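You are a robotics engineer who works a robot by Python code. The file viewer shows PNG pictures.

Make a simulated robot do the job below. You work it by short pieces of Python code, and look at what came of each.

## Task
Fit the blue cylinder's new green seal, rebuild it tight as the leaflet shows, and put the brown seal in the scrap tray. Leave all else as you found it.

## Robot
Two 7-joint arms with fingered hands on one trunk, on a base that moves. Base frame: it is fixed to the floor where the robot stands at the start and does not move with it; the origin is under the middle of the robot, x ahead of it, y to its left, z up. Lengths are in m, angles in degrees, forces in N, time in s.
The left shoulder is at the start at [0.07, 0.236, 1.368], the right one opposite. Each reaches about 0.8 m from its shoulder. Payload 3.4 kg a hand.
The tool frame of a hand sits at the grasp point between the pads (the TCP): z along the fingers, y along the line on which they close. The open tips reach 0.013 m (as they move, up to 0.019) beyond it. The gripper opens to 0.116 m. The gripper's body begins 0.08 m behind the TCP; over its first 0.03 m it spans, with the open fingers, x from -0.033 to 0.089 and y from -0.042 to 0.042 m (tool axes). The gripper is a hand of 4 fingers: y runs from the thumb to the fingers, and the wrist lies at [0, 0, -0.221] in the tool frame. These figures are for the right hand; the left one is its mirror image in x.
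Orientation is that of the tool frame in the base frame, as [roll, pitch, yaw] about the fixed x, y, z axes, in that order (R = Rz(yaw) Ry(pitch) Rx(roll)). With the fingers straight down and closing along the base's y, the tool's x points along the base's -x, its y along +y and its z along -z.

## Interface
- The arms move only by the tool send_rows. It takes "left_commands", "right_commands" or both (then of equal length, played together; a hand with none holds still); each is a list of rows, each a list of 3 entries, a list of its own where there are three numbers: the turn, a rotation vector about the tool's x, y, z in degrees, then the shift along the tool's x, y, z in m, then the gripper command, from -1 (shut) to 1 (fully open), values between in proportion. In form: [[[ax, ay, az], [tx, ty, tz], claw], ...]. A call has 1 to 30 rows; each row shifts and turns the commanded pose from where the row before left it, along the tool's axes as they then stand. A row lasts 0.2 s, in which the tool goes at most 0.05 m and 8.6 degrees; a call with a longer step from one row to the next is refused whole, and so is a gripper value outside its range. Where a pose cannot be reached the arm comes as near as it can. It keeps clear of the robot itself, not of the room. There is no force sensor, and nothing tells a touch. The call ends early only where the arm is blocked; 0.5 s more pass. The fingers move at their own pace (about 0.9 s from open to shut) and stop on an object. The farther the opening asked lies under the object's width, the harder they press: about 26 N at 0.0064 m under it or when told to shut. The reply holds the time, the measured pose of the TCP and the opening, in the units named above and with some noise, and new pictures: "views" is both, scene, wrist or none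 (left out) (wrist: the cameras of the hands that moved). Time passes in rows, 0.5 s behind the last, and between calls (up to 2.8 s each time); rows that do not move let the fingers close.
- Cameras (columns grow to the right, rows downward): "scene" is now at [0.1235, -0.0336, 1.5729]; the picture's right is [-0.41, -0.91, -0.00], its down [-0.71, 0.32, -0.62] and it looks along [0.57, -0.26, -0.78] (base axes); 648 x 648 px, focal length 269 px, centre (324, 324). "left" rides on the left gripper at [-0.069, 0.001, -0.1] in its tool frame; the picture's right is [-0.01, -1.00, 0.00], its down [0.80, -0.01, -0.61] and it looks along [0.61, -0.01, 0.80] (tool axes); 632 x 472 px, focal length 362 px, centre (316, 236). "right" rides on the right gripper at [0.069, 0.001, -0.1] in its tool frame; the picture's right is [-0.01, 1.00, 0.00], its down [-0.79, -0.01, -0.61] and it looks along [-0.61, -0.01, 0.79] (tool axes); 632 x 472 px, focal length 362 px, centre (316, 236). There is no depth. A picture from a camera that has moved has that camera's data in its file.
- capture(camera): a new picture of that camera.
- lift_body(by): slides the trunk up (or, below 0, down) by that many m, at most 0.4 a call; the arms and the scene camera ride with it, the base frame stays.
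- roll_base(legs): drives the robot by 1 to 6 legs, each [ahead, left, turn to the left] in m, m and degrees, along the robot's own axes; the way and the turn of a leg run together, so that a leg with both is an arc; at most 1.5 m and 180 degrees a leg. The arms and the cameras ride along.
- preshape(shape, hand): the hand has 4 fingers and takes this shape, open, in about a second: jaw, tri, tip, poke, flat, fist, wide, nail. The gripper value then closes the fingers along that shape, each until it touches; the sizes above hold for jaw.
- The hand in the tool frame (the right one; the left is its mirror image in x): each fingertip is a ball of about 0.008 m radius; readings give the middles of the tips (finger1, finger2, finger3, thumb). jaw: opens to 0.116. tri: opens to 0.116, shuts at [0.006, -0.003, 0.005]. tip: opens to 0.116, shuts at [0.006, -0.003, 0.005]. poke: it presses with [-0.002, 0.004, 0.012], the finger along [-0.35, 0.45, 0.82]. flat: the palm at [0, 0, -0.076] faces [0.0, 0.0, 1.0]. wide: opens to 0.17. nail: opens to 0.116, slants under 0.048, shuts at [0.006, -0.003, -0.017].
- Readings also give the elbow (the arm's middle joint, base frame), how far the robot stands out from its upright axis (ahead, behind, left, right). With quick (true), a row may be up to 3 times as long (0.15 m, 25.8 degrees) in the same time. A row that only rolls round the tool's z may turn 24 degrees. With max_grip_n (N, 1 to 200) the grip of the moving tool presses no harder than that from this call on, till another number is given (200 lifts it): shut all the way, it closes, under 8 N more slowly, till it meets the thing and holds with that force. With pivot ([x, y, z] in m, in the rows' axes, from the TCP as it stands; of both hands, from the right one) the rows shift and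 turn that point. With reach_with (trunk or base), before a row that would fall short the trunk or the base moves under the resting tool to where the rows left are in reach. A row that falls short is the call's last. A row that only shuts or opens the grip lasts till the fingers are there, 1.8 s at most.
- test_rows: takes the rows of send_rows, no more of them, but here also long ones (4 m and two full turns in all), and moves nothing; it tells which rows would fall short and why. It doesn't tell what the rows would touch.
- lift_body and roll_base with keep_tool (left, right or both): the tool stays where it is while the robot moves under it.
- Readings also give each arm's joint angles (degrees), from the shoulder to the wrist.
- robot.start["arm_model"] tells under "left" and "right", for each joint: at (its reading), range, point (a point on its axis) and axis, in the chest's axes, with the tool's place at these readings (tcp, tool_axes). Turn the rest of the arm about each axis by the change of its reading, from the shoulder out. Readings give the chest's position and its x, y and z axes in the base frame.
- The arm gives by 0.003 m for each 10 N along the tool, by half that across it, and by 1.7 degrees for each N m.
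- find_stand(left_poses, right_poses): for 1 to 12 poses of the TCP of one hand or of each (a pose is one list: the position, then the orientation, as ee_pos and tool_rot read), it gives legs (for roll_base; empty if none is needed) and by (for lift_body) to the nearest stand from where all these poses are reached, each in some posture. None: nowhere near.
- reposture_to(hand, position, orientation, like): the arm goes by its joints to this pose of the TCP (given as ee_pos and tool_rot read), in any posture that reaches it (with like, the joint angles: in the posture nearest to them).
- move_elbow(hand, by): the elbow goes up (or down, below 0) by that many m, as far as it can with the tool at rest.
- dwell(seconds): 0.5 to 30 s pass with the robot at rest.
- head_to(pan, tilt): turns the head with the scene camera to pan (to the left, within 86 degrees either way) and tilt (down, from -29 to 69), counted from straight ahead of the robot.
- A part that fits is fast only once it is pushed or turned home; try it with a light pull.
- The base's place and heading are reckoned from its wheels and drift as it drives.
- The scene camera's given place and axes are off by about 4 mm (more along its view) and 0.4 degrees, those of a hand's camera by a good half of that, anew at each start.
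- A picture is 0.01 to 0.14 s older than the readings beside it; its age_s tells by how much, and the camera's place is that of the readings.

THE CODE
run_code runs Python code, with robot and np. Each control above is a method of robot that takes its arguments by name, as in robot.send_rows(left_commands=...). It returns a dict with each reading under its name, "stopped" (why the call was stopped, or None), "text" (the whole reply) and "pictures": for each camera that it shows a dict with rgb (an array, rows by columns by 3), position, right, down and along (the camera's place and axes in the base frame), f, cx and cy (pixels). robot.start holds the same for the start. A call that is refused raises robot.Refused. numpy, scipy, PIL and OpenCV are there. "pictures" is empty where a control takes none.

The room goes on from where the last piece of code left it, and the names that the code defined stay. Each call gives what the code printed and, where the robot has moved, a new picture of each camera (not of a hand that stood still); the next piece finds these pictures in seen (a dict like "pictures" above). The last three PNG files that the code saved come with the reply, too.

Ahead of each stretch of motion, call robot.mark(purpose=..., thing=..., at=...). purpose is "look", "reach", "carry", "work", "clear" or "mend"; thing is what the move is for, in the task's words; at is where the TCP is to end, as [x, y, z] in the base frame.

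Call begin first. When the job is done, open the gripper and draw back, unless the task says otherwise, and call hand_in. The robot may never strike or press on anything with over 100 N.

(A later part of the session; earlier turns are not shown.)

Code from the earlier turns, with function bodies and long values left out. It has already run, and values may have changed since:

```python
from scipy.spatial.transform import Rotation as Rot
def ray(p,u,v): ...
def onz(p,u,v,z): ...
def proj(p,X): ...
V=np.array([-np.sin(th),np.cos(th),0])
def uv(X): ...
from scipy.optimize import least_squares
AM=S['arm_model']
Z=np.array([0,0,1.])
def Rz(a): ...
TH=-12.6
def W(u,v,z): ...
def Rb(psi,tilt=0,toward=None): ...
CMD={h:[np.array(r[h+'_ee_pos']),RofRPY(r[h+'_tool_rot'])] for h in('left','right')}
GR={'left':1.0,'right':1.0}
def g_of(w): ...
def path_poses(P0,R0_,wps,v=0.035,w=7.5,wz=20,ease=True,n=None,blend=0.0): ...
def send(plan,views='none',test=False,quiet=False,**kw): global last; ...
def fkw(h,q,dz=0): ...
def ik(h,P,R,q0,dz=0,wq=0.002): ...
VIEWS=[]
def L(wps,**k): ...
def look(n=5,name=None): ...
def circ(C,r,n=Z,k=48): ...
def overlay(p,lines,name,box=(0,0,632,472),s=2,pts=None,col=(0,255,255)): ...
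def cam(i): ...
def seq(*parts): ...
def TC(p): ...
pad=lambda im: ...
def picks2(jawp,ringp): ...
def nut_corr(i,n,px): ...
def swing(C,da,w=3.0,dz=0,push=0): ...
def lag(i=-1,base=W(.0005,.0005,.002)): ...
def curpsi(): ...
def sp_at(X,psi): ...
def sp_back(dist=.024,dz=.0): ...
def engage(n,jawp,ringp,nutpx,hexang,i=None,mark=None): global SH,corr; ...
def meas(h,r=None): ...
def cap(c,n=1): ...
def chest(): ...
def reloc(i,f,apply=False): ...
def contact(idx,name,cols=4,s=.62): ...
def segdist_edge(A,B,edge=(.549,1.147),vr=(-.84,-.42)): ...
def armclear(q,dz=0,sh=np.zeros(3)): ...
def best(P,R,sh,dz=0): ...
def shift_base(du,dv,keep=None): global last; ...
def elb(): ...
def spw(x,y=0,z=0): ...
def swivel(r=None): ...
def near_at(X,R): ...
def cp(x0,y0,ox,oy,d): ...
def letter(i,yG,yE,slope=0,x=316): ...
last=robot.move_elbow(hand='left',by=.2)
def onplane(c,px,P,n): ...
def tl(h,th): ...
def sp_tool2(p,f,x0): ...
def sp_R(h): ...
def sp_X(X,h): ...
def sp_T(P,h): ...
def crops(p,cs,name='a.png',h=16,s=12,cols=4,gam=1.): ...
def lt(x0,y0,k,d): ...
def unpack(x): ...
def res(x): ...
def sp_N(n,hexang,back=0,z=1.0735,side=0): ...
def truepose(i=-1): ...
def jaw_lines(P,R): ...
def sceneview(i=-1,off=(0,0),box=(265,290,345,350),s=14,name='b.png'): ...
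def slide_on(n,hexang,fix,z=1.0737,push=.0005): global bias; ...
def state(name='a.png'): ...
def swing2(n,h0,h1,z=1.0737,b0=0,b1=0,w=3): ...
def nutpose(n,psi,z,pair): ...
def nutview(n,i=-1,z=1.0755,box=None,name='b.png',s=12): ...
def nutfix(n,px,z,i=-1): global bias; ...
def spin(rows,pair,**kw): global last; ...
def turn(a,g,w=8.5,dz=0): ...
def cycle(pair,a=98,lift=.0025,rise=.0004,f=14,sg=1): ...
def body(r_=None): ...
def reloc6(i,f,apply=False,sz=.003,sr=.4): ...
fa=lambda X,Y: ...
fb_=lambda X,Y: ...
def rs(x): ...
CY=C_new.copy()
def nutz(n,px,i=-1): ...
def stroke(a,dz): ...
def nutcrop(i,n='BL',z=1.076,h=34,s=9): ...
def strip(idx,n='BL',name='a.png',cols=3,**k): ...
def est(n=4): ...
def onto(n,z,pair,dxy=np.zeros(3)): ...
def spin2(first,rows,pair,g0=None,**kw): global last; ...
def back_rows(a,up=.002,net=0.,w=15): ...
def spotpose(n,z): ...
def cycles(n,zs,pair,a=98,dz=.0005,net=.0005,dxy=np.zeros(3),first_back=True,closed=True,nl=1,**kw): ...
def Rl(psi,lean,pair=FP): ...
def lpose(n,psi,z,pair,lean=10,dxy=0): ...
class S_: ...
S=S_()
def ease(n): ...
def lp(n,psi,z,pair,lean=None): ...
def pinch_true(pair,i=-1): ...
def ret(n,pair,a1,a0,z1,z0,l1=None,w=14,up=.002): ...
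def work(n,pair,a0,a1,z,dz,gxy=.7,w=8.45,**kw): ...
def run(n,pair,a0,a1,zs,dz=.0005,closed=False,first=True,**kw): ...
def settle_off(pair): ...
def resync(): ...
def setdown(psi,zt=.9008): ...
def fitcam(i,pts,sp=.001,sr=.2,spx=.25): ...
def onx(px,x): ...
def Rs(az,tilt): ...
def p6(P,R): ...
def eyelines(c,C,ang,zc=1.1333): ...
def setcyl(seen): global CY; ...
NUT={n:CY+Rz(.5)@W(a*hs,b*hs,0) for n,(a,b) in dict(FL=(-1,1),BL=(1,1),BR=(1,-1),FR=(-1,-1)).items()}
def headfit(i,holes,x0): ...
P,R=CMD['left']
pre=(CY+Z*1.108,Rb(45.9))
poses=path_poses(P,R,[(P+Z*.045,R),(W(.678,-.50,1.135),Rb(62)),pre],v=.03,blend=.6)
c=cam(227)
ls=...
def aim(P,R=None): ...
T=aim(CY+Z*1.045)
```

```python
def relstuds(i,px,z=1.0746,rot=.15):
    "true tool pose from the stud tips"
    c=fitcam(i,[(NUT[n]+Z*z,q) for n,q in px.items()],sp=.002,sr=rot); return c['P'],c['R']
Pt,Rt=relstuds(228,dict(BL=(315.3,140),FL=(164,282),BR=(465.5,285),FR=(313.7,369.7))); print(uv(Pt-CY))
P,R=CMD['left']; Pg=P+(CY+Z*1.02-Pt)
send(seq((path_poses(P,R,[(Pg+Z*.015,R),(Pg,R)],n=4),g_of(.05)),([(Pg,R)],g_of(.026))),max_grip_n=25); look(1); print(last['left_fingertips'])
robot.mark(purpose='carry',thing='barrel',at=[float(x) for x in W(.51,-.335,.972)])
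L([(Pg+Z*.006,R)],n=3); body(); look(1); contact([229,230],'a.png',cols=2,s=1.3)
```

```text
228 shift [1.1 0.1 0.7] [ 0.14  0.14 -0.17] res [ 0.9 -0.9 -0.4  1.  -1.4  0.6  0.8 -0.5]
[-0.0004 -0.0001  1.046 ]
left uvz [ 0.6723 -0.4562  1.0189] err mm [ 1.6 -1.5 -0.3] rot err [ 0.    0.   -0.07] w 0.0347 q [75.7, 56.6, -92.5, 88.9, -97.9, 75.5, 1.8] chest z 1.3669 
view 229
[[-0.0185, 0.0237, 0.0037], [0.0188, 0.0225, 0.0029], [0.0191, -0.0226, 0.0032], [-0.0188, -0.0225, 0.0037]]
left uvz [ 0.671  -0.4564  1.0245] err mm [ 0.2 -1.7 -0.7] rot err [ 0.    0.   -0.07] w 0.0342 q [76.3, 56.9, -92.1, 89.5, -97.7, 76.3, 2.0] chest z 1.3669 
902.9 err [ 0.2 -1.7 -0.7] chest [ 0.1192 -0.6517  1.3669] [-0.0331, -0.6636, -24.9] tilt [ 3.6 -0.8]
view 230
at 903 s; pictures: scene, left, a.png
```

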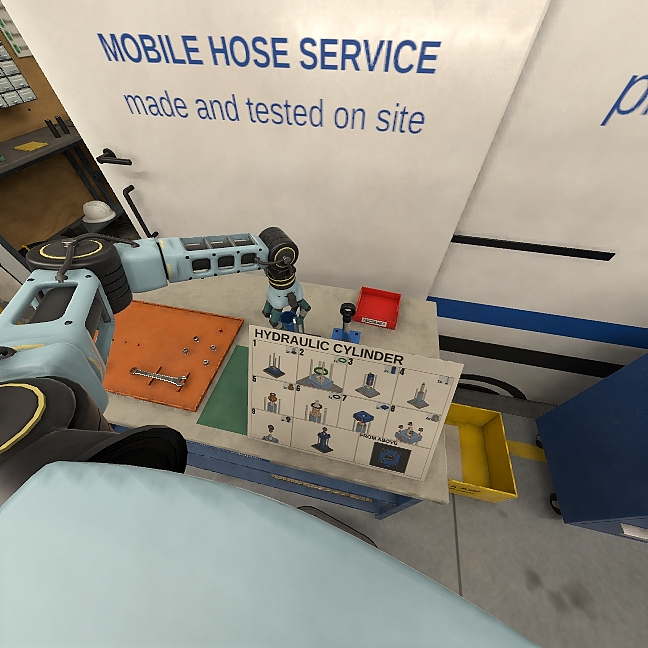

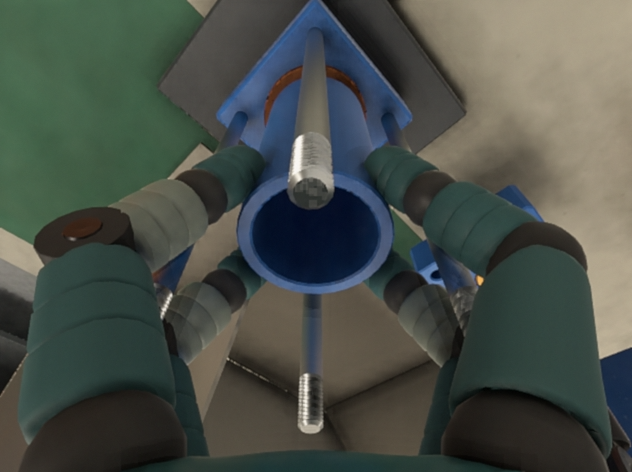

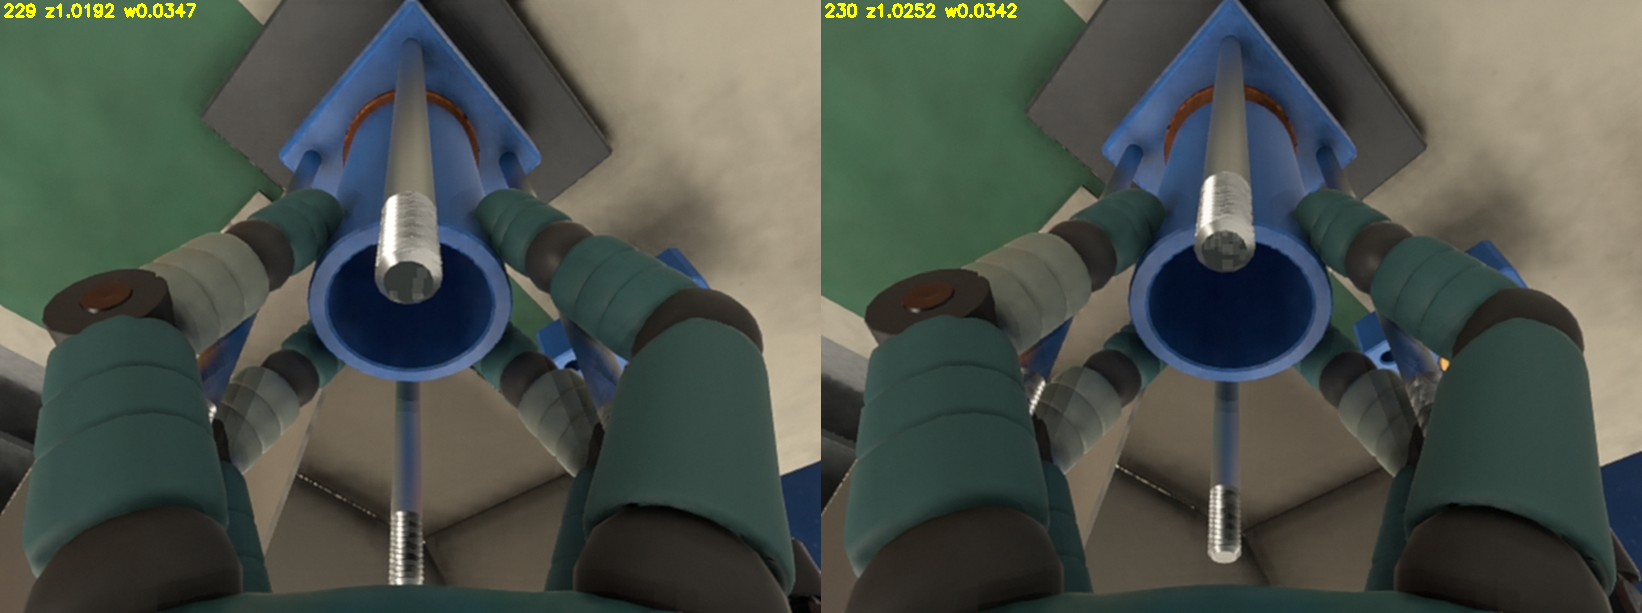

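```python
P,R=CMD['left']; PB=W(.52,-.328,0)
up=path_poses(P,R,[(P+Z*.162,R)],v=.018)
P1=P+Z*.162
send(seq((up,GR['left']))); look(1,'a.png')
way=path_poses(P1,R,[(W(.61,-.335,1.18),R),(PB+Z*1.08,R),(PB+Z*.979,R)],v=.03,blend=1)
send(seq((way,GR['left']))); look(2,'b.png'); elb()
```

```text
left uvz [ 0.6713 -0.4565  1.1877] err mm [ 0.5 -1.9  0.5] rot err [ 0.    0.   -0.07] w 0.0342 q [90.6, 59.5, -83.8, 94.0, -89.4, 96.6, 2.8] chest z 1.3701 
view 231
left uvz [ 0.5185 -0.3309  0.9794] err mm [-1.5 -2.9  0.4] rot err [ 0.    0.   -0.07] w 0.0341 q [67.6, 92.2, -100.1, 119.1, -106.6, 61.6, -0.6] chest z 1.3653 
view 232
elbow [ 0.308 -0.172  1.354] wrist [ 0.518 -0.331  1.2  ] forearm-leaflet 0.108
at 910 s; pictures: scene, left, a.png, b.png
```

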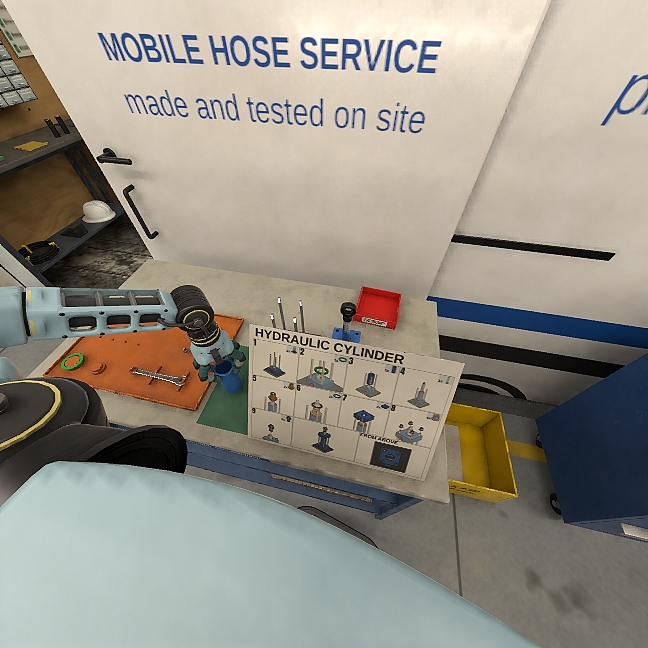

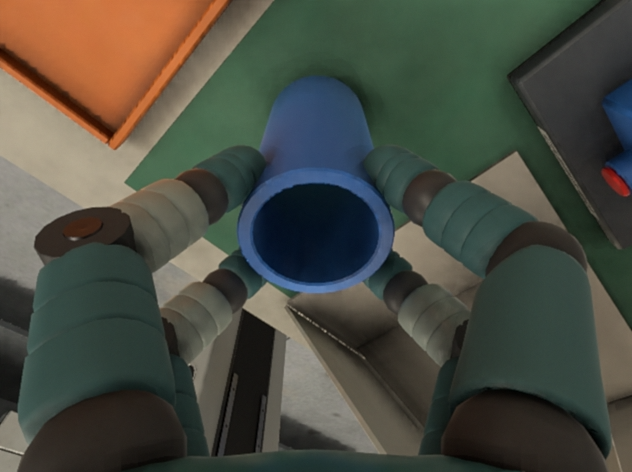

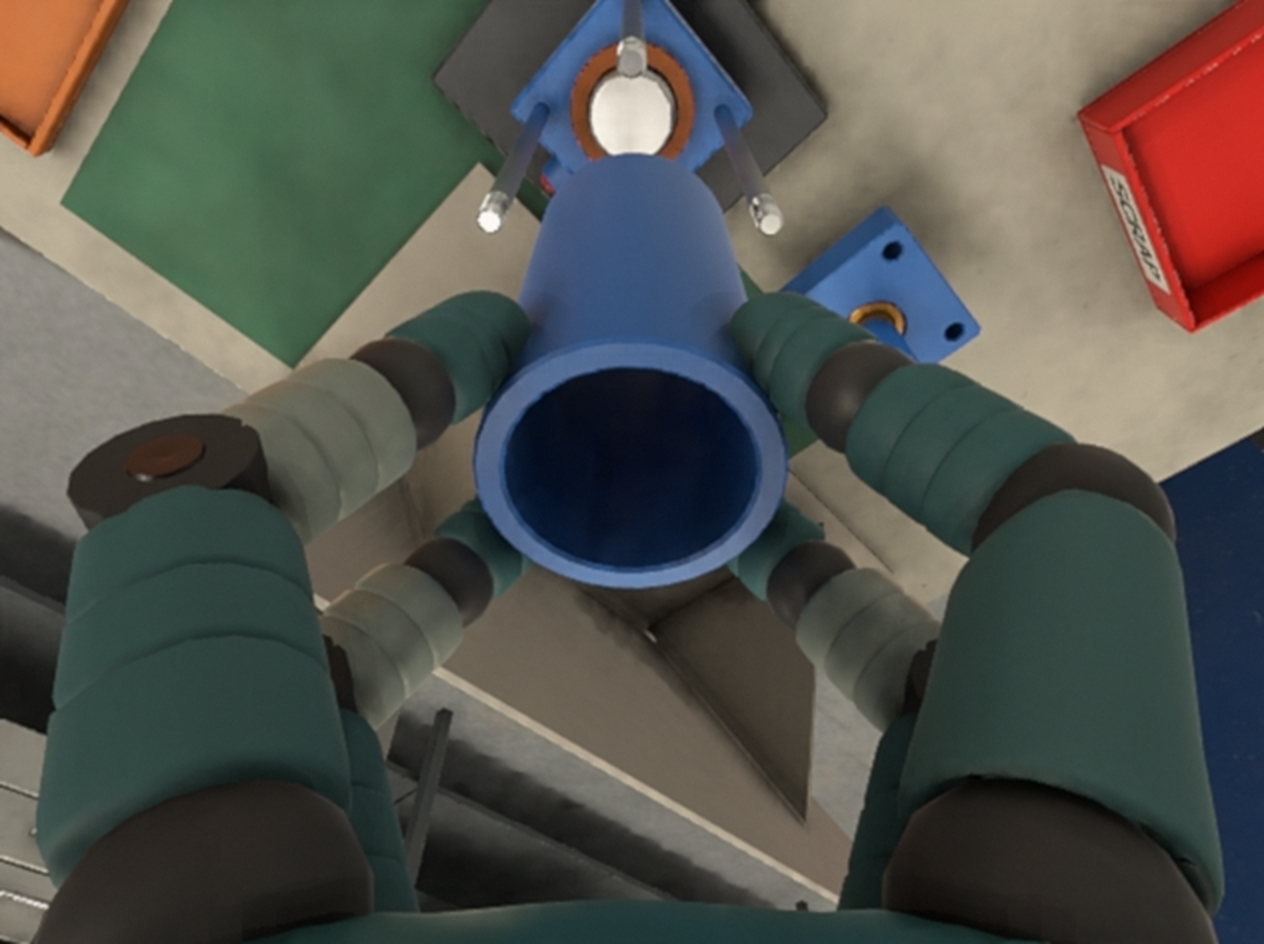

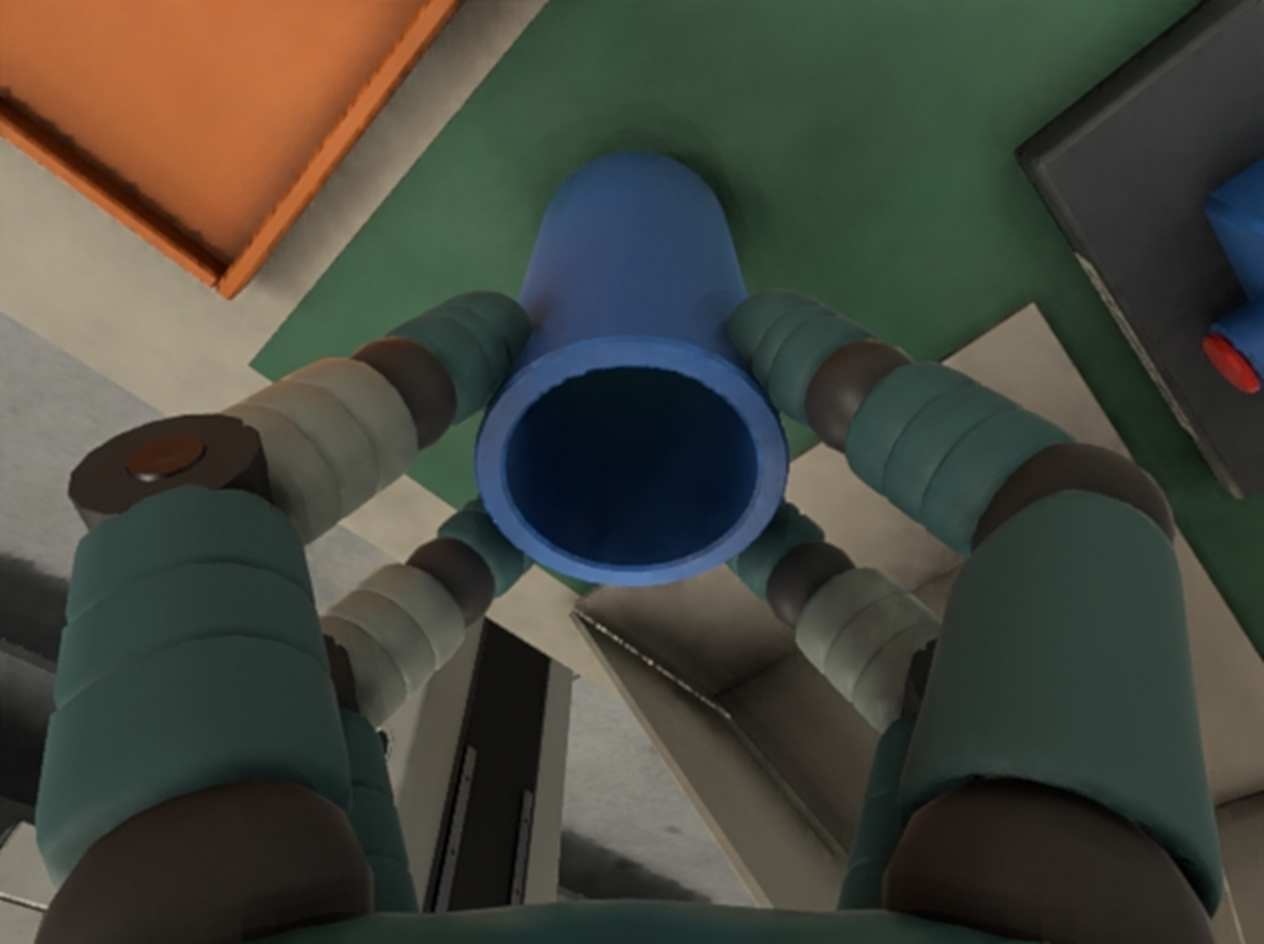

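```python
tcs=TC(VIEWS[232]); o,d=ray(tcs,317,76.3); t=(-.0245-o[0])/d[0]; print('bottom below TCP',(o+d*t).round(4))
P,R=CMD['left']; P=P-Z*.009; L([(P,R)],n=3,quiet=True); body()
for k in range(3):
    if meas('left')[0][2]-P[2]>.0017: break
    P=P-Z*.0015; L([(P,R)],n=1,quiet=True); body()
robot.mark(purpose='clear',thing='barrel',at=[float(x) for x in P+Z*.04])
send(seq(([(P,R)],g_of(.052)))); look(1,'a.png')
overlay(VIEWS[231],[],'b.png',(250,0,385,110),9)
```

```text
bottom below TCP [-0.0245 -0.0007  0.0909]
910.6 err [-0.  -2.2 -0.1] chest [ 0.1171 -0.6507  1.3653] [-0.0331, -0.6636, -24.9] tilt [2.8 0. ]
912.3 err [-0.6 -2.3  0.6] chest [ 0.1168 -0.6512  1.3653] [-0.0331, -0.6636, -24.9] tilt [ 2.5 -0.3]
913.2 err [-0.2 -2.4  1.8] chest [ 0.1173 -0.6505  1.3656] [-0.0331, -0.6636, -24.9] tilt [ 2.  -0.2]
left uvz [ 0.5186 -0.3306  0.9665] err mm [-1.4 -2.6 -0.5] rot err [ 0.    0.   -0.07] w 0.0524 q [66.3, 90.6, -100.9, 117.1, -107.4, 59.4, -0.4] chest z 1.3655 
view 233
at 915 s; pictures: scene, left, a.png, b.png
```

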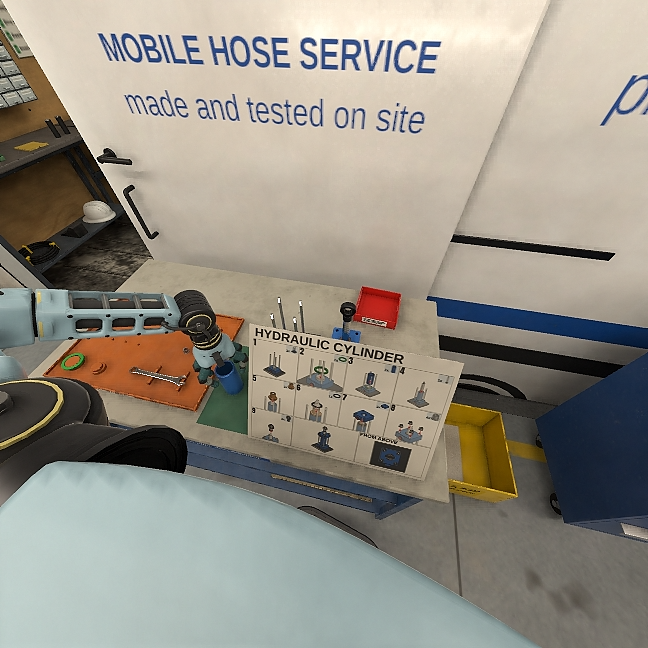

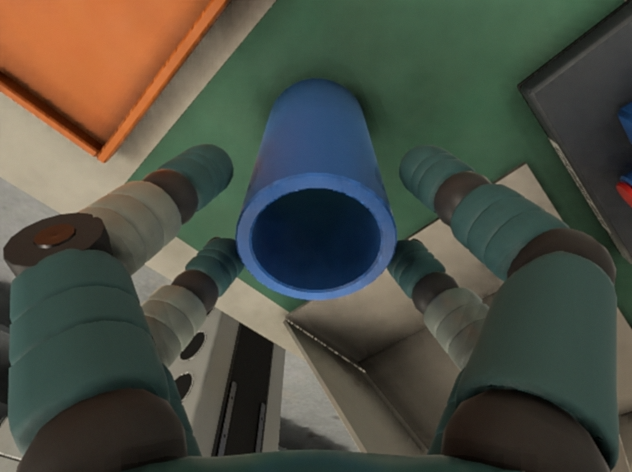

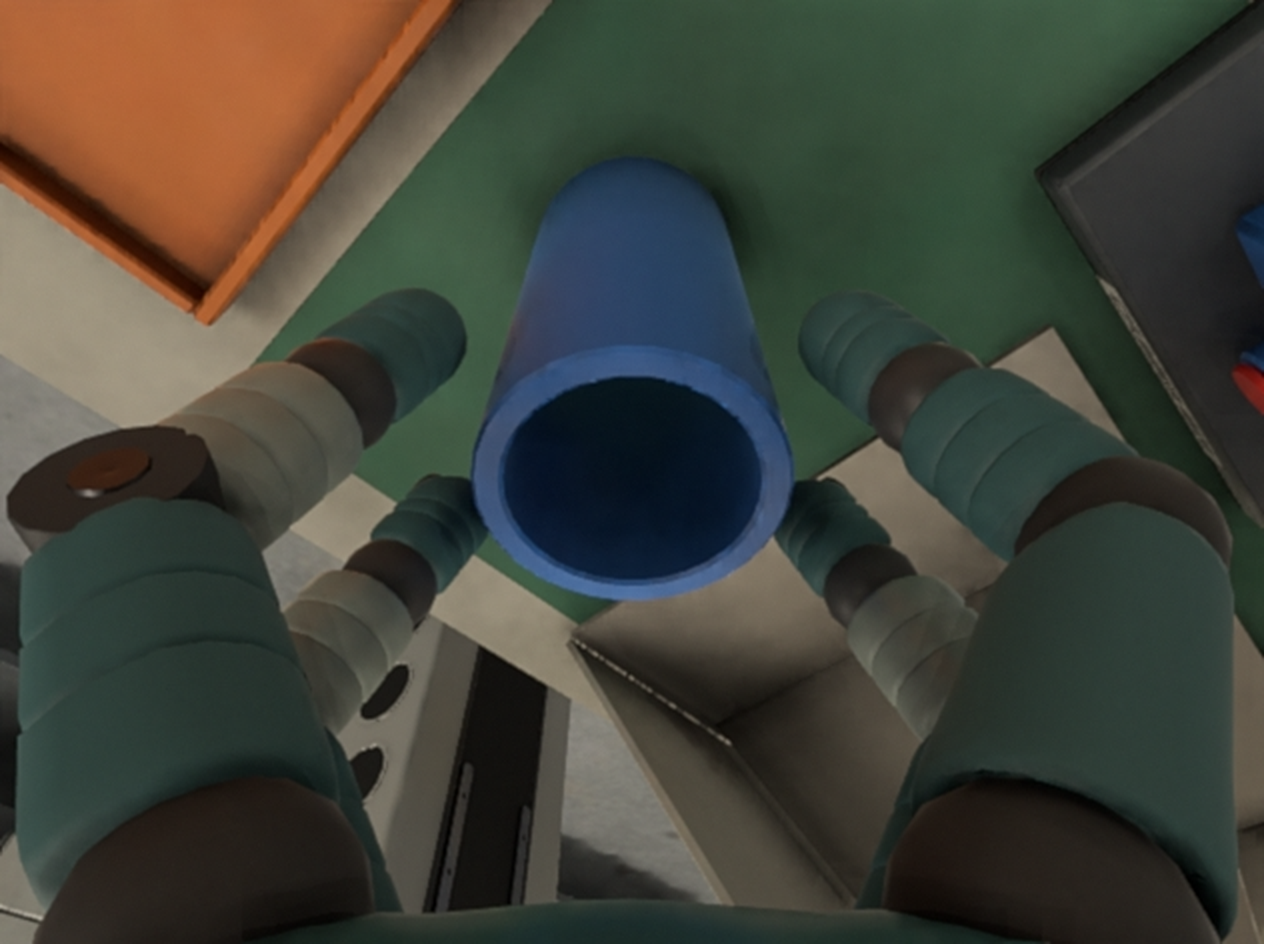

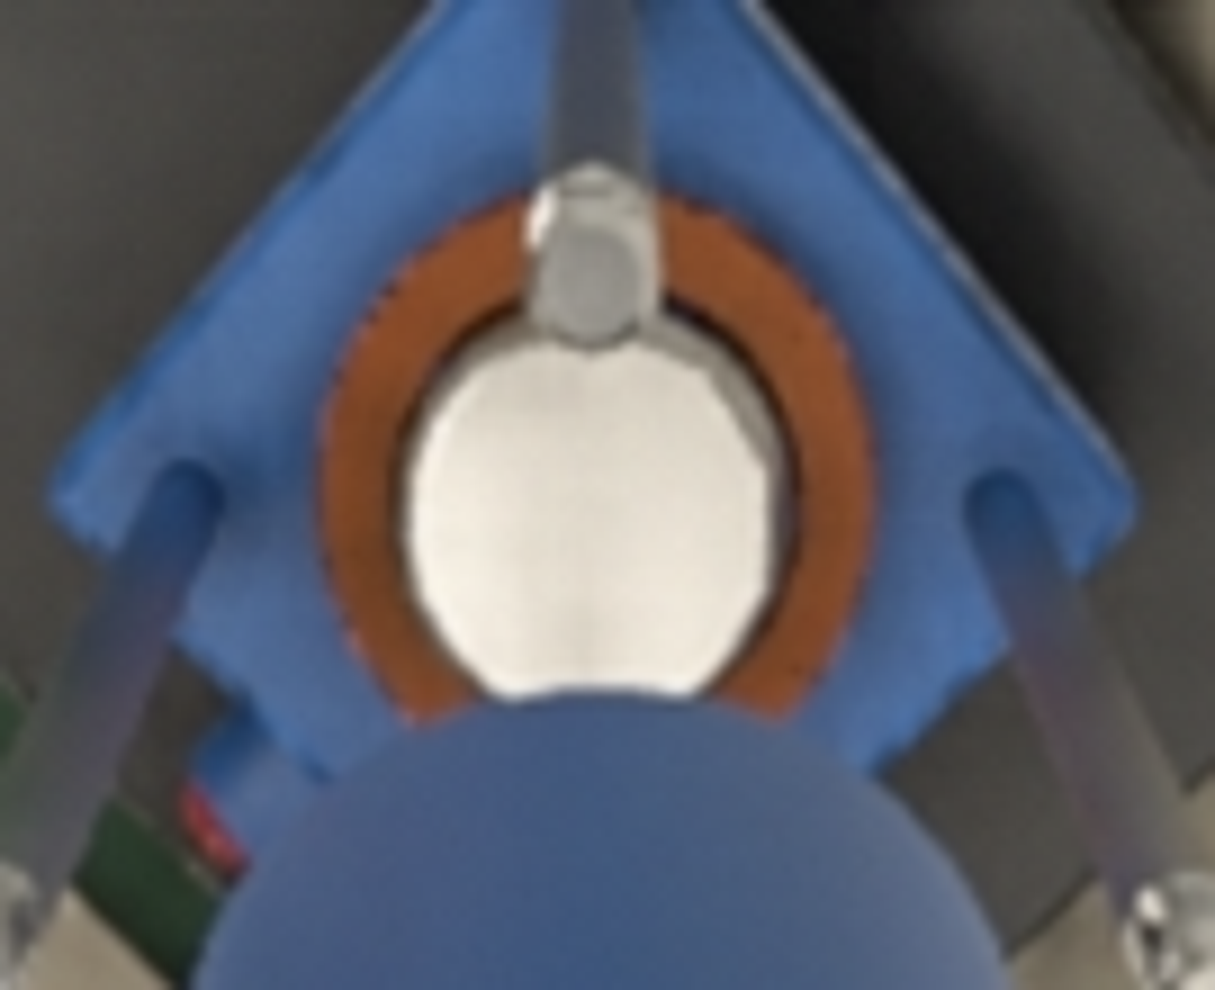

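```python
print(TH,last['robot x, y, heading'],last['stands out'],uv(chest()[0]),uv(meas('right')[0]),last['trunk travel left (down, up)'])
VIEWS[76]['load']=20; overlay(VIEWS[76],[],'a.png',s=2); print(uv(VIEWS[76]['meas'][0]))
```

```text
-12.6 [-0.0331, -0.6636, -24.9] [0.451, 0.263, 0.572, 0.565] [ 0.1175 -0.6506  1.3655] [ 0.3889 -1.2105  1.2763] [-0.872, 0.068]
[ 0.4915 -0.0365  0.9335]
at 915 s; pictures: a.png
```

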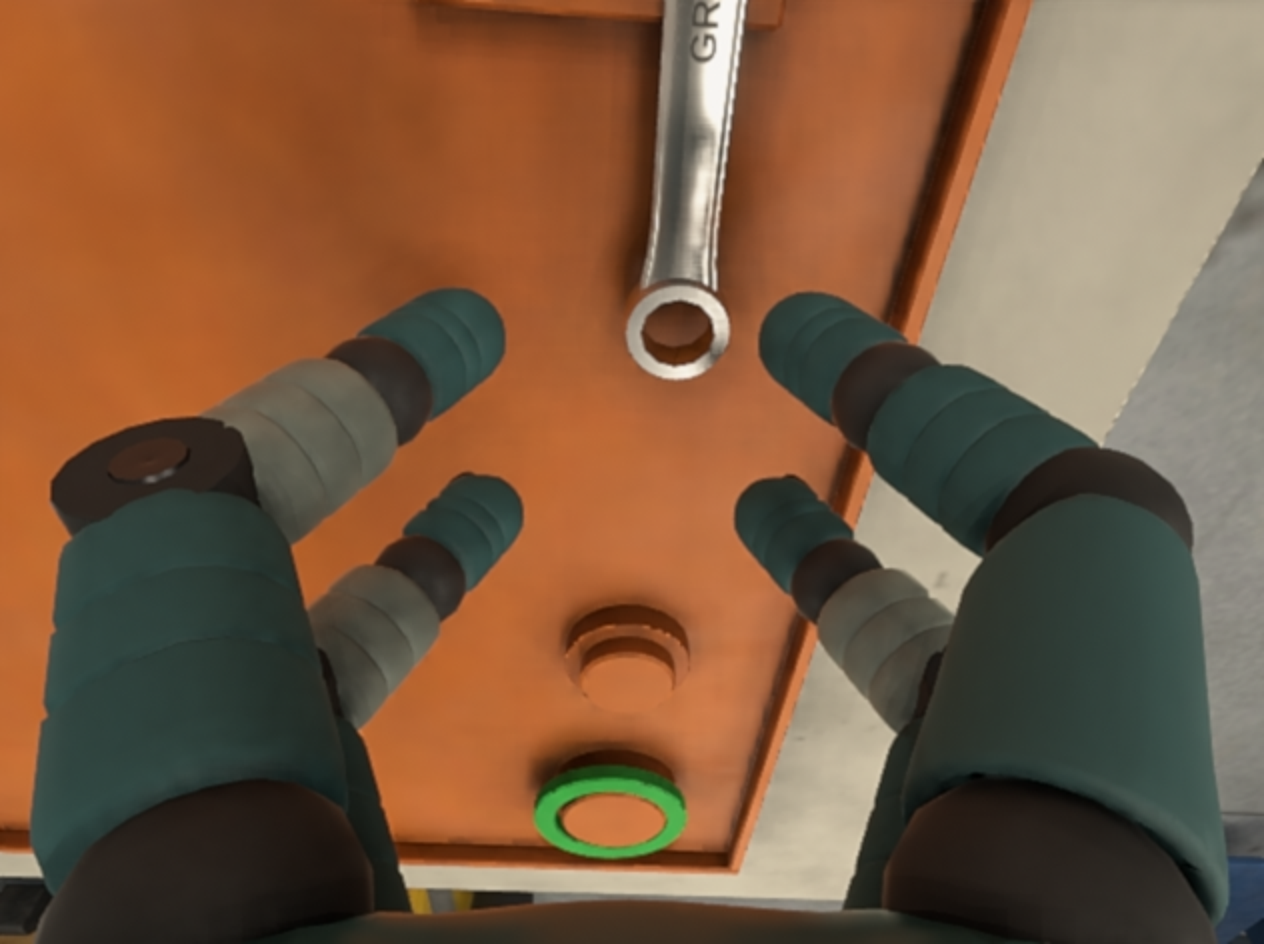

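```python
c=cam(76); Bc=W(.4875,.0691,0); Gc=onz(c,305.5,406.5,.898)*[1,1,0]; print(uv(Gc))
ls=[proj(c,circ(Bc+Z*z,r)) for z,r in((.8986,.0135),(.892,.0185),(.886,.0185))]+[proj(c,circ(Gc+Z*z,r)) for z,r in((.898,.0275),(.898,.02),(.894,.0275),(.886,.023))]
overlay(VIEWS[76],ls,'a.png',(255,290,365,440),8); overlay(VIEWS[76],[],'b.png',(255,290,365,440),8)
```

```text
[0.487 0.151 0.   ]
at 915 s; pictures: a.png, b.png
```

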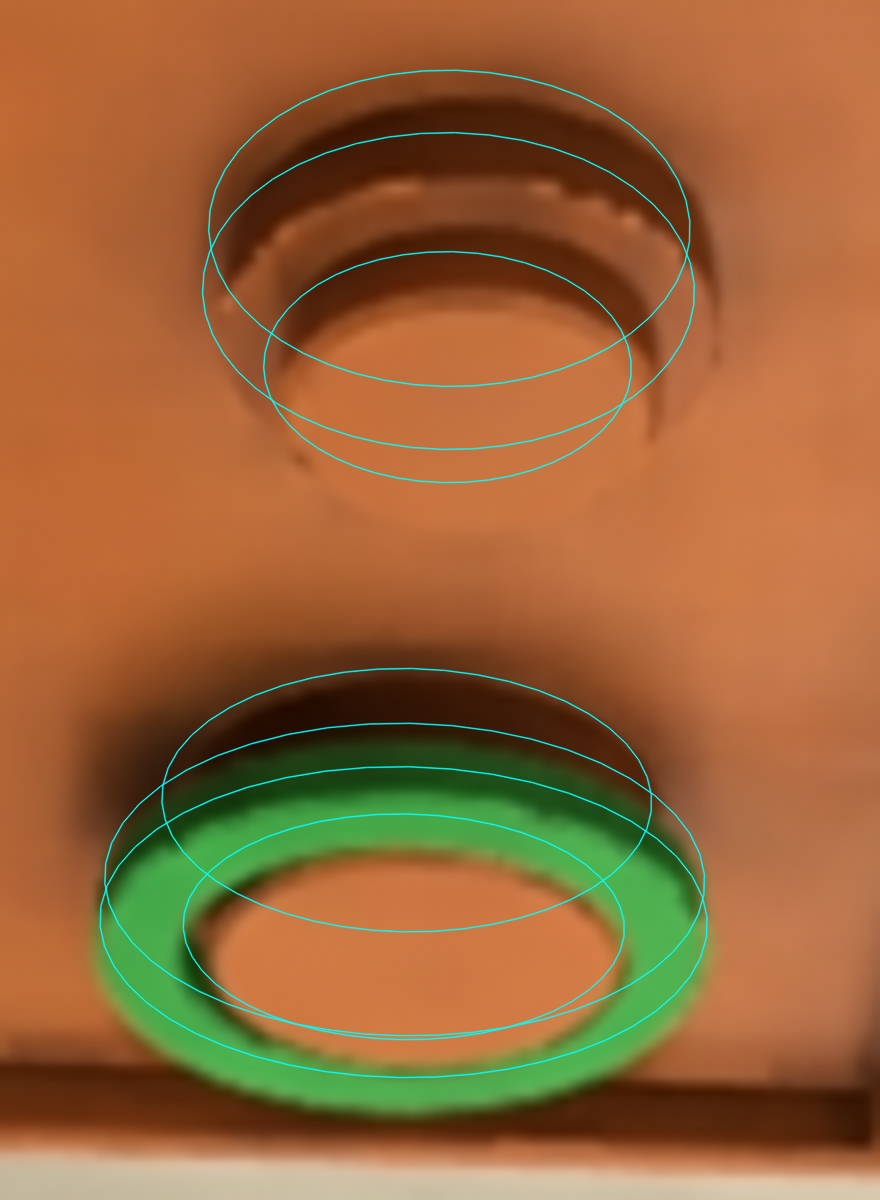

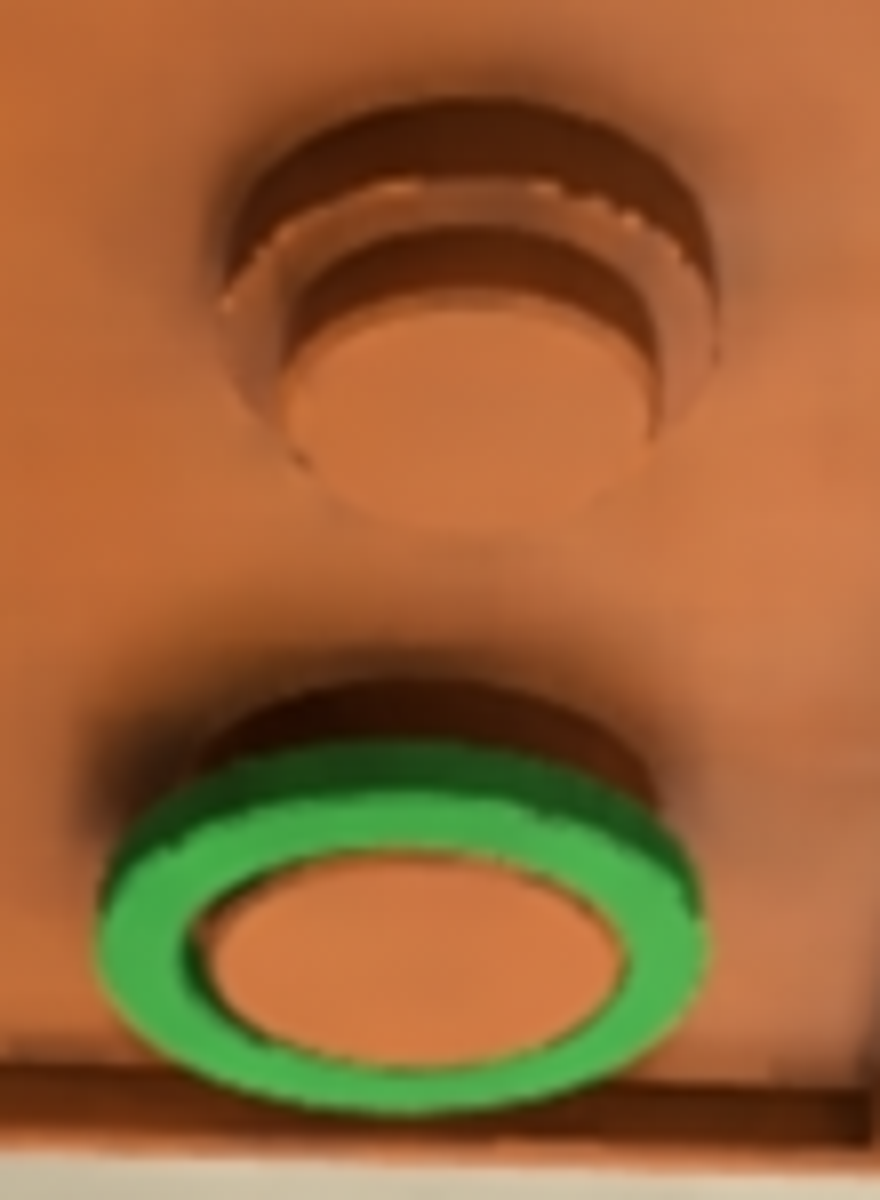

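```python
LB=np.array([.019,0,.005]); Gc=W(.487,.152,0)
def sp(X,az,tilt=75): R=Rs(az,tilt); return (X-R@LB,R)
def bestq(P,R,sh,q0):
    rg=np.array(AM['left']['range']); mid=rg.mean(1); hw=(rg[:,1]-rg[:,0])/2
    def f(q):
        p,Rr,pts=fkw('left',q); return np.r_[(p+sh-P)*1000,np.degrees(Rot.from_matrix(Rr@R.T).as_rotvec())*3,.3*((q-mid)/hw)**3]
    s=least_squares(f,np.clip(q0,rg[:,0]+2,rg[:,1]-2),bounds=(rg[:,0]+1,rg[:,1]-1)); e=fkw('left',s.x)[2][3]+sh
    return s.x,np.linalg.norm(s.fun[:6]),e
tests={'seal':sp(CY+Z*.933,-90),'sealhi':sp(CY+Z*1.095,-90),'park':sp(W(.66,-.03,.894),10),'green':sp(Gc+Z*.8965,55),'green30':sp(Gc+Z*.8965,30)}
for dv,dz in [(0,-.12),(0,-.2),(.1,-.12),(.15,-.05),(.15,-.12),(.15,-.2),(.25,-.1)]:
    print('dv',dv,'dz',dz)
    for k,(P,R) in tests.items():
        q,err,e=bestq(P,R,V*dv+Z*dz,np.array([50,60,-90,70,-30,60,-90.])); print('   ',k,q.round().astype(int),round(err,1),uv(e).round(2))
```

```text
dv 0 dz -0.12
    seal [  18   27   19   70  -90  102 -171] 26.8 [ 0.36 -0.33  1.02]
    sealhi [  25   51    0   79  -58   91 -163] 0.0 [ 0.38 -0.25  1.1 ]
    park [  1  90 -66  70 -79 -45 -77] 0.0 [ 0.31 -0.17  1.22]
    green [ -6  94 -77  69 -25 -50 -86] 0.0 [ 0.3  -0.17  1.23]
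    green30 [ 129  126 -146   46 -153  -29  -39] 0.0 [ 0.18 -0.19  1.13]
dv 0 dz -0.2
    seal [  21   38    8   72  -72   98 -171] 0.0 [ 0.37 -0.29  0.98]
    sealhi [  35   57   -5   81  -52   90 -154] 0.0 [ 0.39 -0.23  1.06]
    park [  5 106 -70  84 -74 -44 -76] 0.0 [ 0.3  -0.17  1.21]
    green [ -4 110 -81  83 -24 -48 -84] 0.0 [ 0.3  -0.17  1.23]
    green30 [ 137  141 -111   64  -61   28 -160] 0.0 [ 0.15 -0.22  1.01]
dv 0.1 dz -0.12
    seal [  18   21    8   75  -90   91 -171] 11.6 [ 0.36 -0.26  1.01]
    sealhi [  27   43   -7   89  -65   81 -154] 0.0 [ 0.39 -0.18  1.08]
    park [   2   94  -65   93  -60  -50 -103] 0.0 [ 0.31 -0.07  1.24]
    green [ -5 101 -76  95 -18 -67 -97] 0.0 [ 0.3  -0.07  1.27]
    green30 [ -9  99 -85  83 -51 -68 -75] 0.0 [ 0.3  -0.07  1.26]
dv 0.15 dz -0.05
    seal [  17   21   -5   72  -90   77 -171] 31.4 [ 0.36 -0.21  1.08]
    sealhi [  24   35  -10   86  -73   76 -161] 0.0 [ 0.38 -0.16  1.12]
    park [   5   79  -66   87  -60  -52 -112] 0.0 [ 0.31 -0.03  1.24]
    green [  -4   87  -73   90  -19  -74 -104] 0.0 [ 0.3  -0.02  1.27]
    green30 [-11  87 -80  80 -50 -71 -85] 0.0 [ 0.29 -0.02  1.27]
dv 0.15 dz -0.12
    seal [  20   19    2   75  -90   86 -171] 6.2 [ 0.36 -0.22  1.01]
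    sealhi [  30   39  -12   91  -69   75 -151] 0.0 [ 0.4  -0.15  1.07]
    park [   2   93  -63  102  -53  -53 -114] 0.0 [ 0.31 -0.02  1.24]
    green [  -4  102  -74  105  -16  -75 -102] 0.0 [ 0.3  -0.02  1.27]
    green30 [ -7 102 -85  95 -48 -72 -84] 0.0 [ 0.3  -0.02  1.27]
dv 0.15 dz -0.2
    seal [  23   34  -10   84  -73   76 -162] 0.0 [ 0.38 -0.16  0.96]
    sealhi [  41   45  -17   93  -65   75 -142] 0.0 [ 0.42 -0.13  1.03]
    park [   3  110  -61  114  -46  -52 -112] 0.0 [ 0.3  -0.03  1.23]
    green [ 109  146 -117  117 -163   43  -24] 50.4 [ 0.08 -0.07  1.08]
    green30 [ -1 118 -90 108 -50 -70 -81] 0.0 [ 0.29 -0.03  1.27]
dv 0.25 dz -0.1
    seal [  24   14  -13   71  -90   72 -171] 6.1 [ 0.38 -0.15  1.03]
    sealhi [  36   31  -25   89  -77   65 -148] 0.0 [ 0.42 -0.09  1.09]
    park [  13   82  -69  109  -45  -61 -134] 0.0 [0.32 0.07 1.21]
    green [  -2   93  -71  116  -15  -91 -113] 0.0 [0.3  0.08 1.25]
    green30 [  -5   98  -82  111  -44  -82 -101] 0.0 [0.3  0.08 1.28]
at 915 s; pictures: none, as the robot has not moved
```

```python
def ike(P,R,sh,ez,q0):
    lo=np.array(AM['left']['range'])[:,0]*1.; hi=np.array(AM['left']['range'])[:,1]*1.; lo[[4,6]]=-400; hi[[4,6]]=400; lo[5]=-150; hi[5]=150
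    def f(q):
        p,Rr,pts=fkw('left',q); return np.r_[(p+sh-P)*1000,np.degrees(Rot.from_matrix(Rr@R.T).as_rotvec())*3,(pts[3][2]+sh[2]-ez)*100]
    s=least_squares(f,q0,bounds=(lo,hi)); return s.x,np.linalg.norm(s.fun[:6]),fkw('left',s.x)[2][3]+sh
wr=lambda a:(a+180)%360-180
def alt(q): return [int(round(x)) for x in (wr(q[4]+180),-q[5],wr(q[6]+180))]
for dv,dz in [(0,-.12),(.15,-.1)]:
    print('dv',dv,'dz',dz)
    for k in ('seal','sealhi','park','green'):
        P,R=tests[k]
        for ez in (1.05,1.12,1.2,1.27,1.33):
            q,err,e=ike(P,R,V*dv+Z*dz,ez,np.array([40,70,-70,70,-30,60,-150.])); q[4]=wr(q[4]); q[6]=wr(q[6]); print('   ',k,q.round().astype(int),alt(q),round(err,1),uv(e).round(2))
```

```text
dv 0 dz -0.12
    seal [ 22  36   4  58 -75  97 175] [105, -97, -5] 0.0 [ 0.38 -0.3   1.05]
    seal [ 34  58 -46  58 -32  80 162] [148, -80, -18] 0.0 [ 0.39 -0.24  1.12]
    seal [  80   59 -127   58   15   77  141] [-165, -77, -39] 0.0 [ 0.43 -0.25  1.2 ]
    seal [  89   54 -147   59   28   79  135] [-152, -79, -45] 0.7 [ 0.45 -0.26  1.22]
    seal [  90   54 -147   59   28   78  135] [-152, -78, -45] 1.6 [ 0.45 -0.26  1.22]
    sealhi [  34   22   29   79  -93  118 -155] [87, -118, 25] 0.0 [ 0.41 -0.35  1.05]
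    sealhi [  25   57   -7   79  -50   87 -166] [130, -87, 14] 0.0 [ 0.37 -0.23  1.12]
    sealhi [ 52  75 -56  79 -23  76 179] [157, -76, -1] 0.0 [ 0.37 -0.2   1.2 ]
    sealhi [ 116   73 -138   79    2   73  163] [-178, -73, -17] 0.0 [ 0.39 -0.2   1.27]
    sealhi [ 122   70 -147   79    7   73  160] [-173, -73, -20] 0.3 [ 0.39 -0.21  1.28]
    park [ -24   38   40   70  -57   22 -173] [123, -22, 7] 0.0 [ 0.21 -0.24  1.05]
    park [-41  56  24  70  29  16 128] [-151, -16, -52] 0.0 [ 0.21 -0.19  1.12]
    park [  83   90 -147   70  101   45  103] [-79, -45, -77] 0.1 [ 0.3  -0.17  1.22]
    park [-66  99 -10  71 112  52 106] [-68, -52, -74] 1.3 [ 0.34 -0.18  1.23]
    park [-66 101 -13  71 114  54 106] [-66, -54, -74] 2.6 [ 0.34 -0.18  1.24]
    green [  75   97 -147   69  -31  -46  -94] [149, 46, 86] 1.0 [ 0.27 -0.16  1.23]
    green [  75   98 -147   69  -31  -46  -95] [149, 46, 85] 0.5 [ 0.27 -0.16  1.23]
    green [  76   98 -147   69  -31  -46  -95] [149, 46, 85] 0.1 [ 0.27 -0.16  1.23]
    green [-50  97 -40  69 -22 -51 -81] [158, 51, 99] 0.5 [ 0.32 -0.17  1.24]
    green [-48  97 -42  70 -22 -51 -81] [158, 51, 99] 1.5 [ 0.32 -0.17  1.24]
dv 0.15 dz -0.1
    seal [  22   29  -14   69  -73   76 -179] [107, -76, 1] 0.0 [ 0.37 -0.19  1.05]
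    seal [ 40  48 -58  69 -33  59 167] [147, -59, -13] 0.0 [ 0.41 -0.13  1.12]
    seal [  75   49 -117   69   13   55  142] [-167, -55, -38] 0.0 [ 0.46 -0.14  1.2 ]
    seal [  90   40 -147   69   41   61  129] [-139, -61, -51] 0.4 [ 0.48 -0.17  1.24]
    seal [  90   40 -147   70   41   61  129] [-139, -61, -51] 1.2 [ 0.48 -0.17  1.24]
    sealhi [  27   20    6   90  -89   92 -151] [91, -92, 29] 0.0 [ 0.39 -0.22  1.05]
    sealhi [  33   49  -25   90  -58   66 -158] [122, -66, 22] 0.0 [ 0.4  -0.12  1.12]
    sealhi [  59   63  -66   90  -29   54 -174] [151, -54, 6] 0.0 [ 0.41 -0.08  1.2 ]
    sealhi [  97   63 -115   90   -1   50  167] [179, -50, -13] 0.0 [ 0.43 -0.09  1.27]
    sealhi [ 118   53 -147   90   25   53  151] [-155, -53, -29] 0.0 [ 0.44 -0.11  1.33]
    park [-33  29  27  98 169   4 -40] [-11, -4, 140] 0.1 [ 0.16 -0.12  1.06]
    park [-43  49  16  98 112  20  37] [-68, -20, -143] 0.0 [ 0.18 -0.05  1.12]
    park [-53  75   3  98 119  42  57] [-61, -42, -123] 0.0 [ 0.25 -0.02  1.2 ]
    park [  85   89 -147   98  126   54   67] [-54, -54, -113] 0.1 [ 0.31 -0.02  1.24]
    park [  86   89 -147   98  126   54   67] [-54, -54, -113] 0.3 [ 0.31 -0.02  1.24]
    green [  83  106 -147  101  -26  -69 -118] [154, 69, 62] 0.8 [ 0.23 -0.01  1.25]
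    green [  82  106 -147  101  -26  -69 -118] [154, 69, 62] 0.5 [ 0.23 -0.01  1.25]
    green [  82  105 -147  101  -26  -69 -118] [154, 69, 62] 0.2 [ 0.23 -0.01  1.25]
    green [  11   97  -88  101  -18  -74 -105] [162, 74, 75] 0.0 [ 0.29 -0.01  1.27]
    green [-57 107 -32 101  -8 -77 -90] [172, 77, 90] 0.8 [ 0.36 -0.04  1.28]
at 915 s; pictures: none, as the robot has not moved
```

```python
resync(); DZ=-.11
Rside=Rs(-90+S.yaw,75); vdir=Rz(S.yaw)@V
def sidepose(z,back=0,tilt=75): R=Rs(-90+S.yaw,tilt); return (CY+Z*z+vdir*back-R@LB,R)
pre=sidepose(.955-DZ,.085)
qp,err,e=ike(*pre,np.zeros(3),1.33,np.array([80,59,-120,58,15,77,141.])); print(qp.round(),err,uv(e))
P,R=CMD['left']; q0=np.array(last['left_joint angles']); q1,_=ik('left',P+Z*.06,R,q0)
def jpath(qa,qb,n,bulge=0):
    out=[]
    for x in np.linspace(0,1,n+1)[1:]:
        Pq,Rq,_=fkw('left',qa+(qb-qa)*x); out.append((Pq+Z*bulge*np.sin(np.pi*x),Rq))
    return out
jp=jpath(q1,qp,10)
for Pq,Rq in jp: print(uv(Pq).round(3),uv(Rq[:,2]).round(2),'cam',uv(Pq+Rq@np.array([-.075,0,-.1])).round(3))
sc=cap('scene',1)
for z in(.8,.9,1.0): print('cabinet corner',uv(onz(sc,537,420,z)).round(2))
```

```text
resync [-1.1 -2.5 -0.6] [ 0.06  0.01 -0.16]
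[  83.   55. -147.   42.   30.   94.  137.] 0.24883847456630256 [ 0.4409 -0.2574  1.3197]
[ 0.489 -0.337  1.003] [-0.22 -0.1  -0.97] cam [ 0.537 -0.258  1.087]
[ 0.465 -0.348  0.992] [-0.4  -0.22 -0.89] cam [ 0.501 -0.252  1.064]
[ 0.453 -0.36   0.989] [-0.52 -0.36 -0.78] cam [ 0.471 -0.257  1.058]
[ 0.453 -0.371  0.992] [-0.57 -0.49 -0.66] cam [ 0.456 -0.27   1.066]
[ 0.466 -0.381  0.999] [-0.56 -0.62 -0.55] cam [ 0.46  -0.286  1.08 ]
[ 0.492 -0.386  1.007] [-0.5  -0.74 -0.46] cam [ 0.482 -0.3    1.097]
[ 0.528 -0.388  1.018] [-0.39 -0.83 -0.39] cam [ 0.519 -0.309  1.114]
[ 0.572 -0.384  1.032] [-0.26 -0.9  -0.35] cam [ 0.566 -0.31   1.133]
[ 0.621 -0.378  1.054] [-0.12 -0.94 -0.31] cam [ 0.618 -0.305  1.155]
[ 0.67  -0.371  1.085] [ 0.01 -0.97 -0.26] cam [ 0.669 -0.294  1.183]
cabinet corner [ 0.65 -1.18  0.8 ]
cabinet corner [ 0.6  -1.11  0.9 ]
cabinet corner [ 0.55 -1.04  1.  ]
at 915 s; pictures: none, as the robot has not moved
```

```python
DZ=-.12; pre=sidepose(.955-DZ,.065); P,R=CMD['left']
sm=lambda x:(lambda t:t*t*(3-2*t))(np.clip(x,0,1))
N=32; poses=[]; ss=np.cumsum(np.r_[.45,.85,np.ones(N-4),.85,.45]); ss/=ss[-1]
from scipy.interpolate import PchipInterpolator as PI
pp_=PI([0,.12,.45,.75,1],np.array([P+Z*.04,P+Z*.075+V*.005,W(.585,-.305,1.085),W(.64,-.335,1.095),pre[0]]))
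for s_ in ss:
    psi=46+(270+S.yaw-46)*s_; tl_=75*np.clip((s_-.2)/.8,0,1)**1.1
    poses.append((pp_(s_),Rb(psi,tl_,-90+S.yaw)))
poses=path_poses(P,R,[(P+Z*.04,R)],n=2)+poses
q=np.array(last['left_joint angles'])
for k,(Pq,Rq) in enumerate(poses):
    q,err,e=ike(Pq,Rq,np.zeros(3),1.33,q)
    if k%3==0 or k==len(poses)-1: print(k,uv(Pq).round(3),q.round().astype(int),round(err,1),uv(e).round(2),'cam',uv(Pq+Rq@np.array([-.075,0,-.1])).round(2))
print(max(np.degrees(np.linalg.norm(Rot.from_matrix(a[1].T@b[1]).as_rotvec())) for a,b in zip(poses,poses[1:])))
send({'left':(poses[1::2],g_of(.07))},test=True)
```

```text
0 [ 0.519 -0.33   0.986] [ 117   95 -147  120 -108   66   -2] 0.1 [ 0.3  -0.17  1.34] cam [ 0.57 -0.28  1.09]
3 [ 0.519 -0.328  1.021] [ 120  100 -141  123 -107   75    5] 0.0 [ 0.28 -0.16  1.33] cam [ 0.56 -0.27  1.12]
6 [ 0.52  -0.325  1.045] [ 117  102 -134  124 -104   79   26] 0.0 [ 0.27 -0.16  1.33] cam [ 0.54 -0.25  1.15]
9 [ 0.534 -0.319  1.062] [ 119  102 -132  121 -100   81   44] 0.0 [ 0.27 -0.16  1.33] cam [ 0.52 -0.24  1.16]
12 [ 0.559 -0.312  1.075] [ 123  102 -132  112  -90   79   56] 0.0 [ 0.28 -0.16  1.33] cam [ 0.52 -0.23  1.16]
15 [ 0.582 -0.306  1.084] [ 131  100 -139  102  -79   78   69] 0.0 [ 0.29 -0.17  1.33] cam [ 0.52 -0.23  1.16]
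18 [ 0.601 -0.306  1.089] [ 137   96 -147   93  -66   75   81] 0.2 [ 0.3  -0.17  1.34] cam [ 0.53 -0.24  1.17]
21 [ 0.62  -0.317  1.093] [  0  84 -10  83 -56  76  96] 0.0 [ 0.32 -0.17  1.33] cam [ 0.54 -0.26  1.18]
24 [ 0.637 -0.332  1.095] [ 42  82 -58  74 -42  77 109] 0.0 [ 0.34 -0.18  1.33] cam [ 0.57 -0.28  1.19]
27 [ 0.65  -0.349  1.095] [ 66  78 -90  65 -26  78 121] 0.0 [ 0.37 -0.2   1.33] cam [ 0.6 -0.3  1.2]
30 [ 0.663 -0.371  1.095] [  79   70 -115   57   -4   82  133] 0.0 [ 0.4  -0.22  1.33] cam [ 0.64 -0.31  1.2 ]
33 [ 0.671 -0.391  1.095] [  85   60 -137   50   19   88  140] 0.0 [ 0.43 -0.24  1.33] cam [ 0.67 -0.31  1.19]
8.068266666355086
every row is in reach
left fingertips at the last pose, as now bent (base frame): [[0.601, -0.542, 1.113], [0.603, -0.533, 1.076], [0.537, -0.519, 1.076], [0.535, -0.529, 1.113]]
at 915 s; pictures: scene
```

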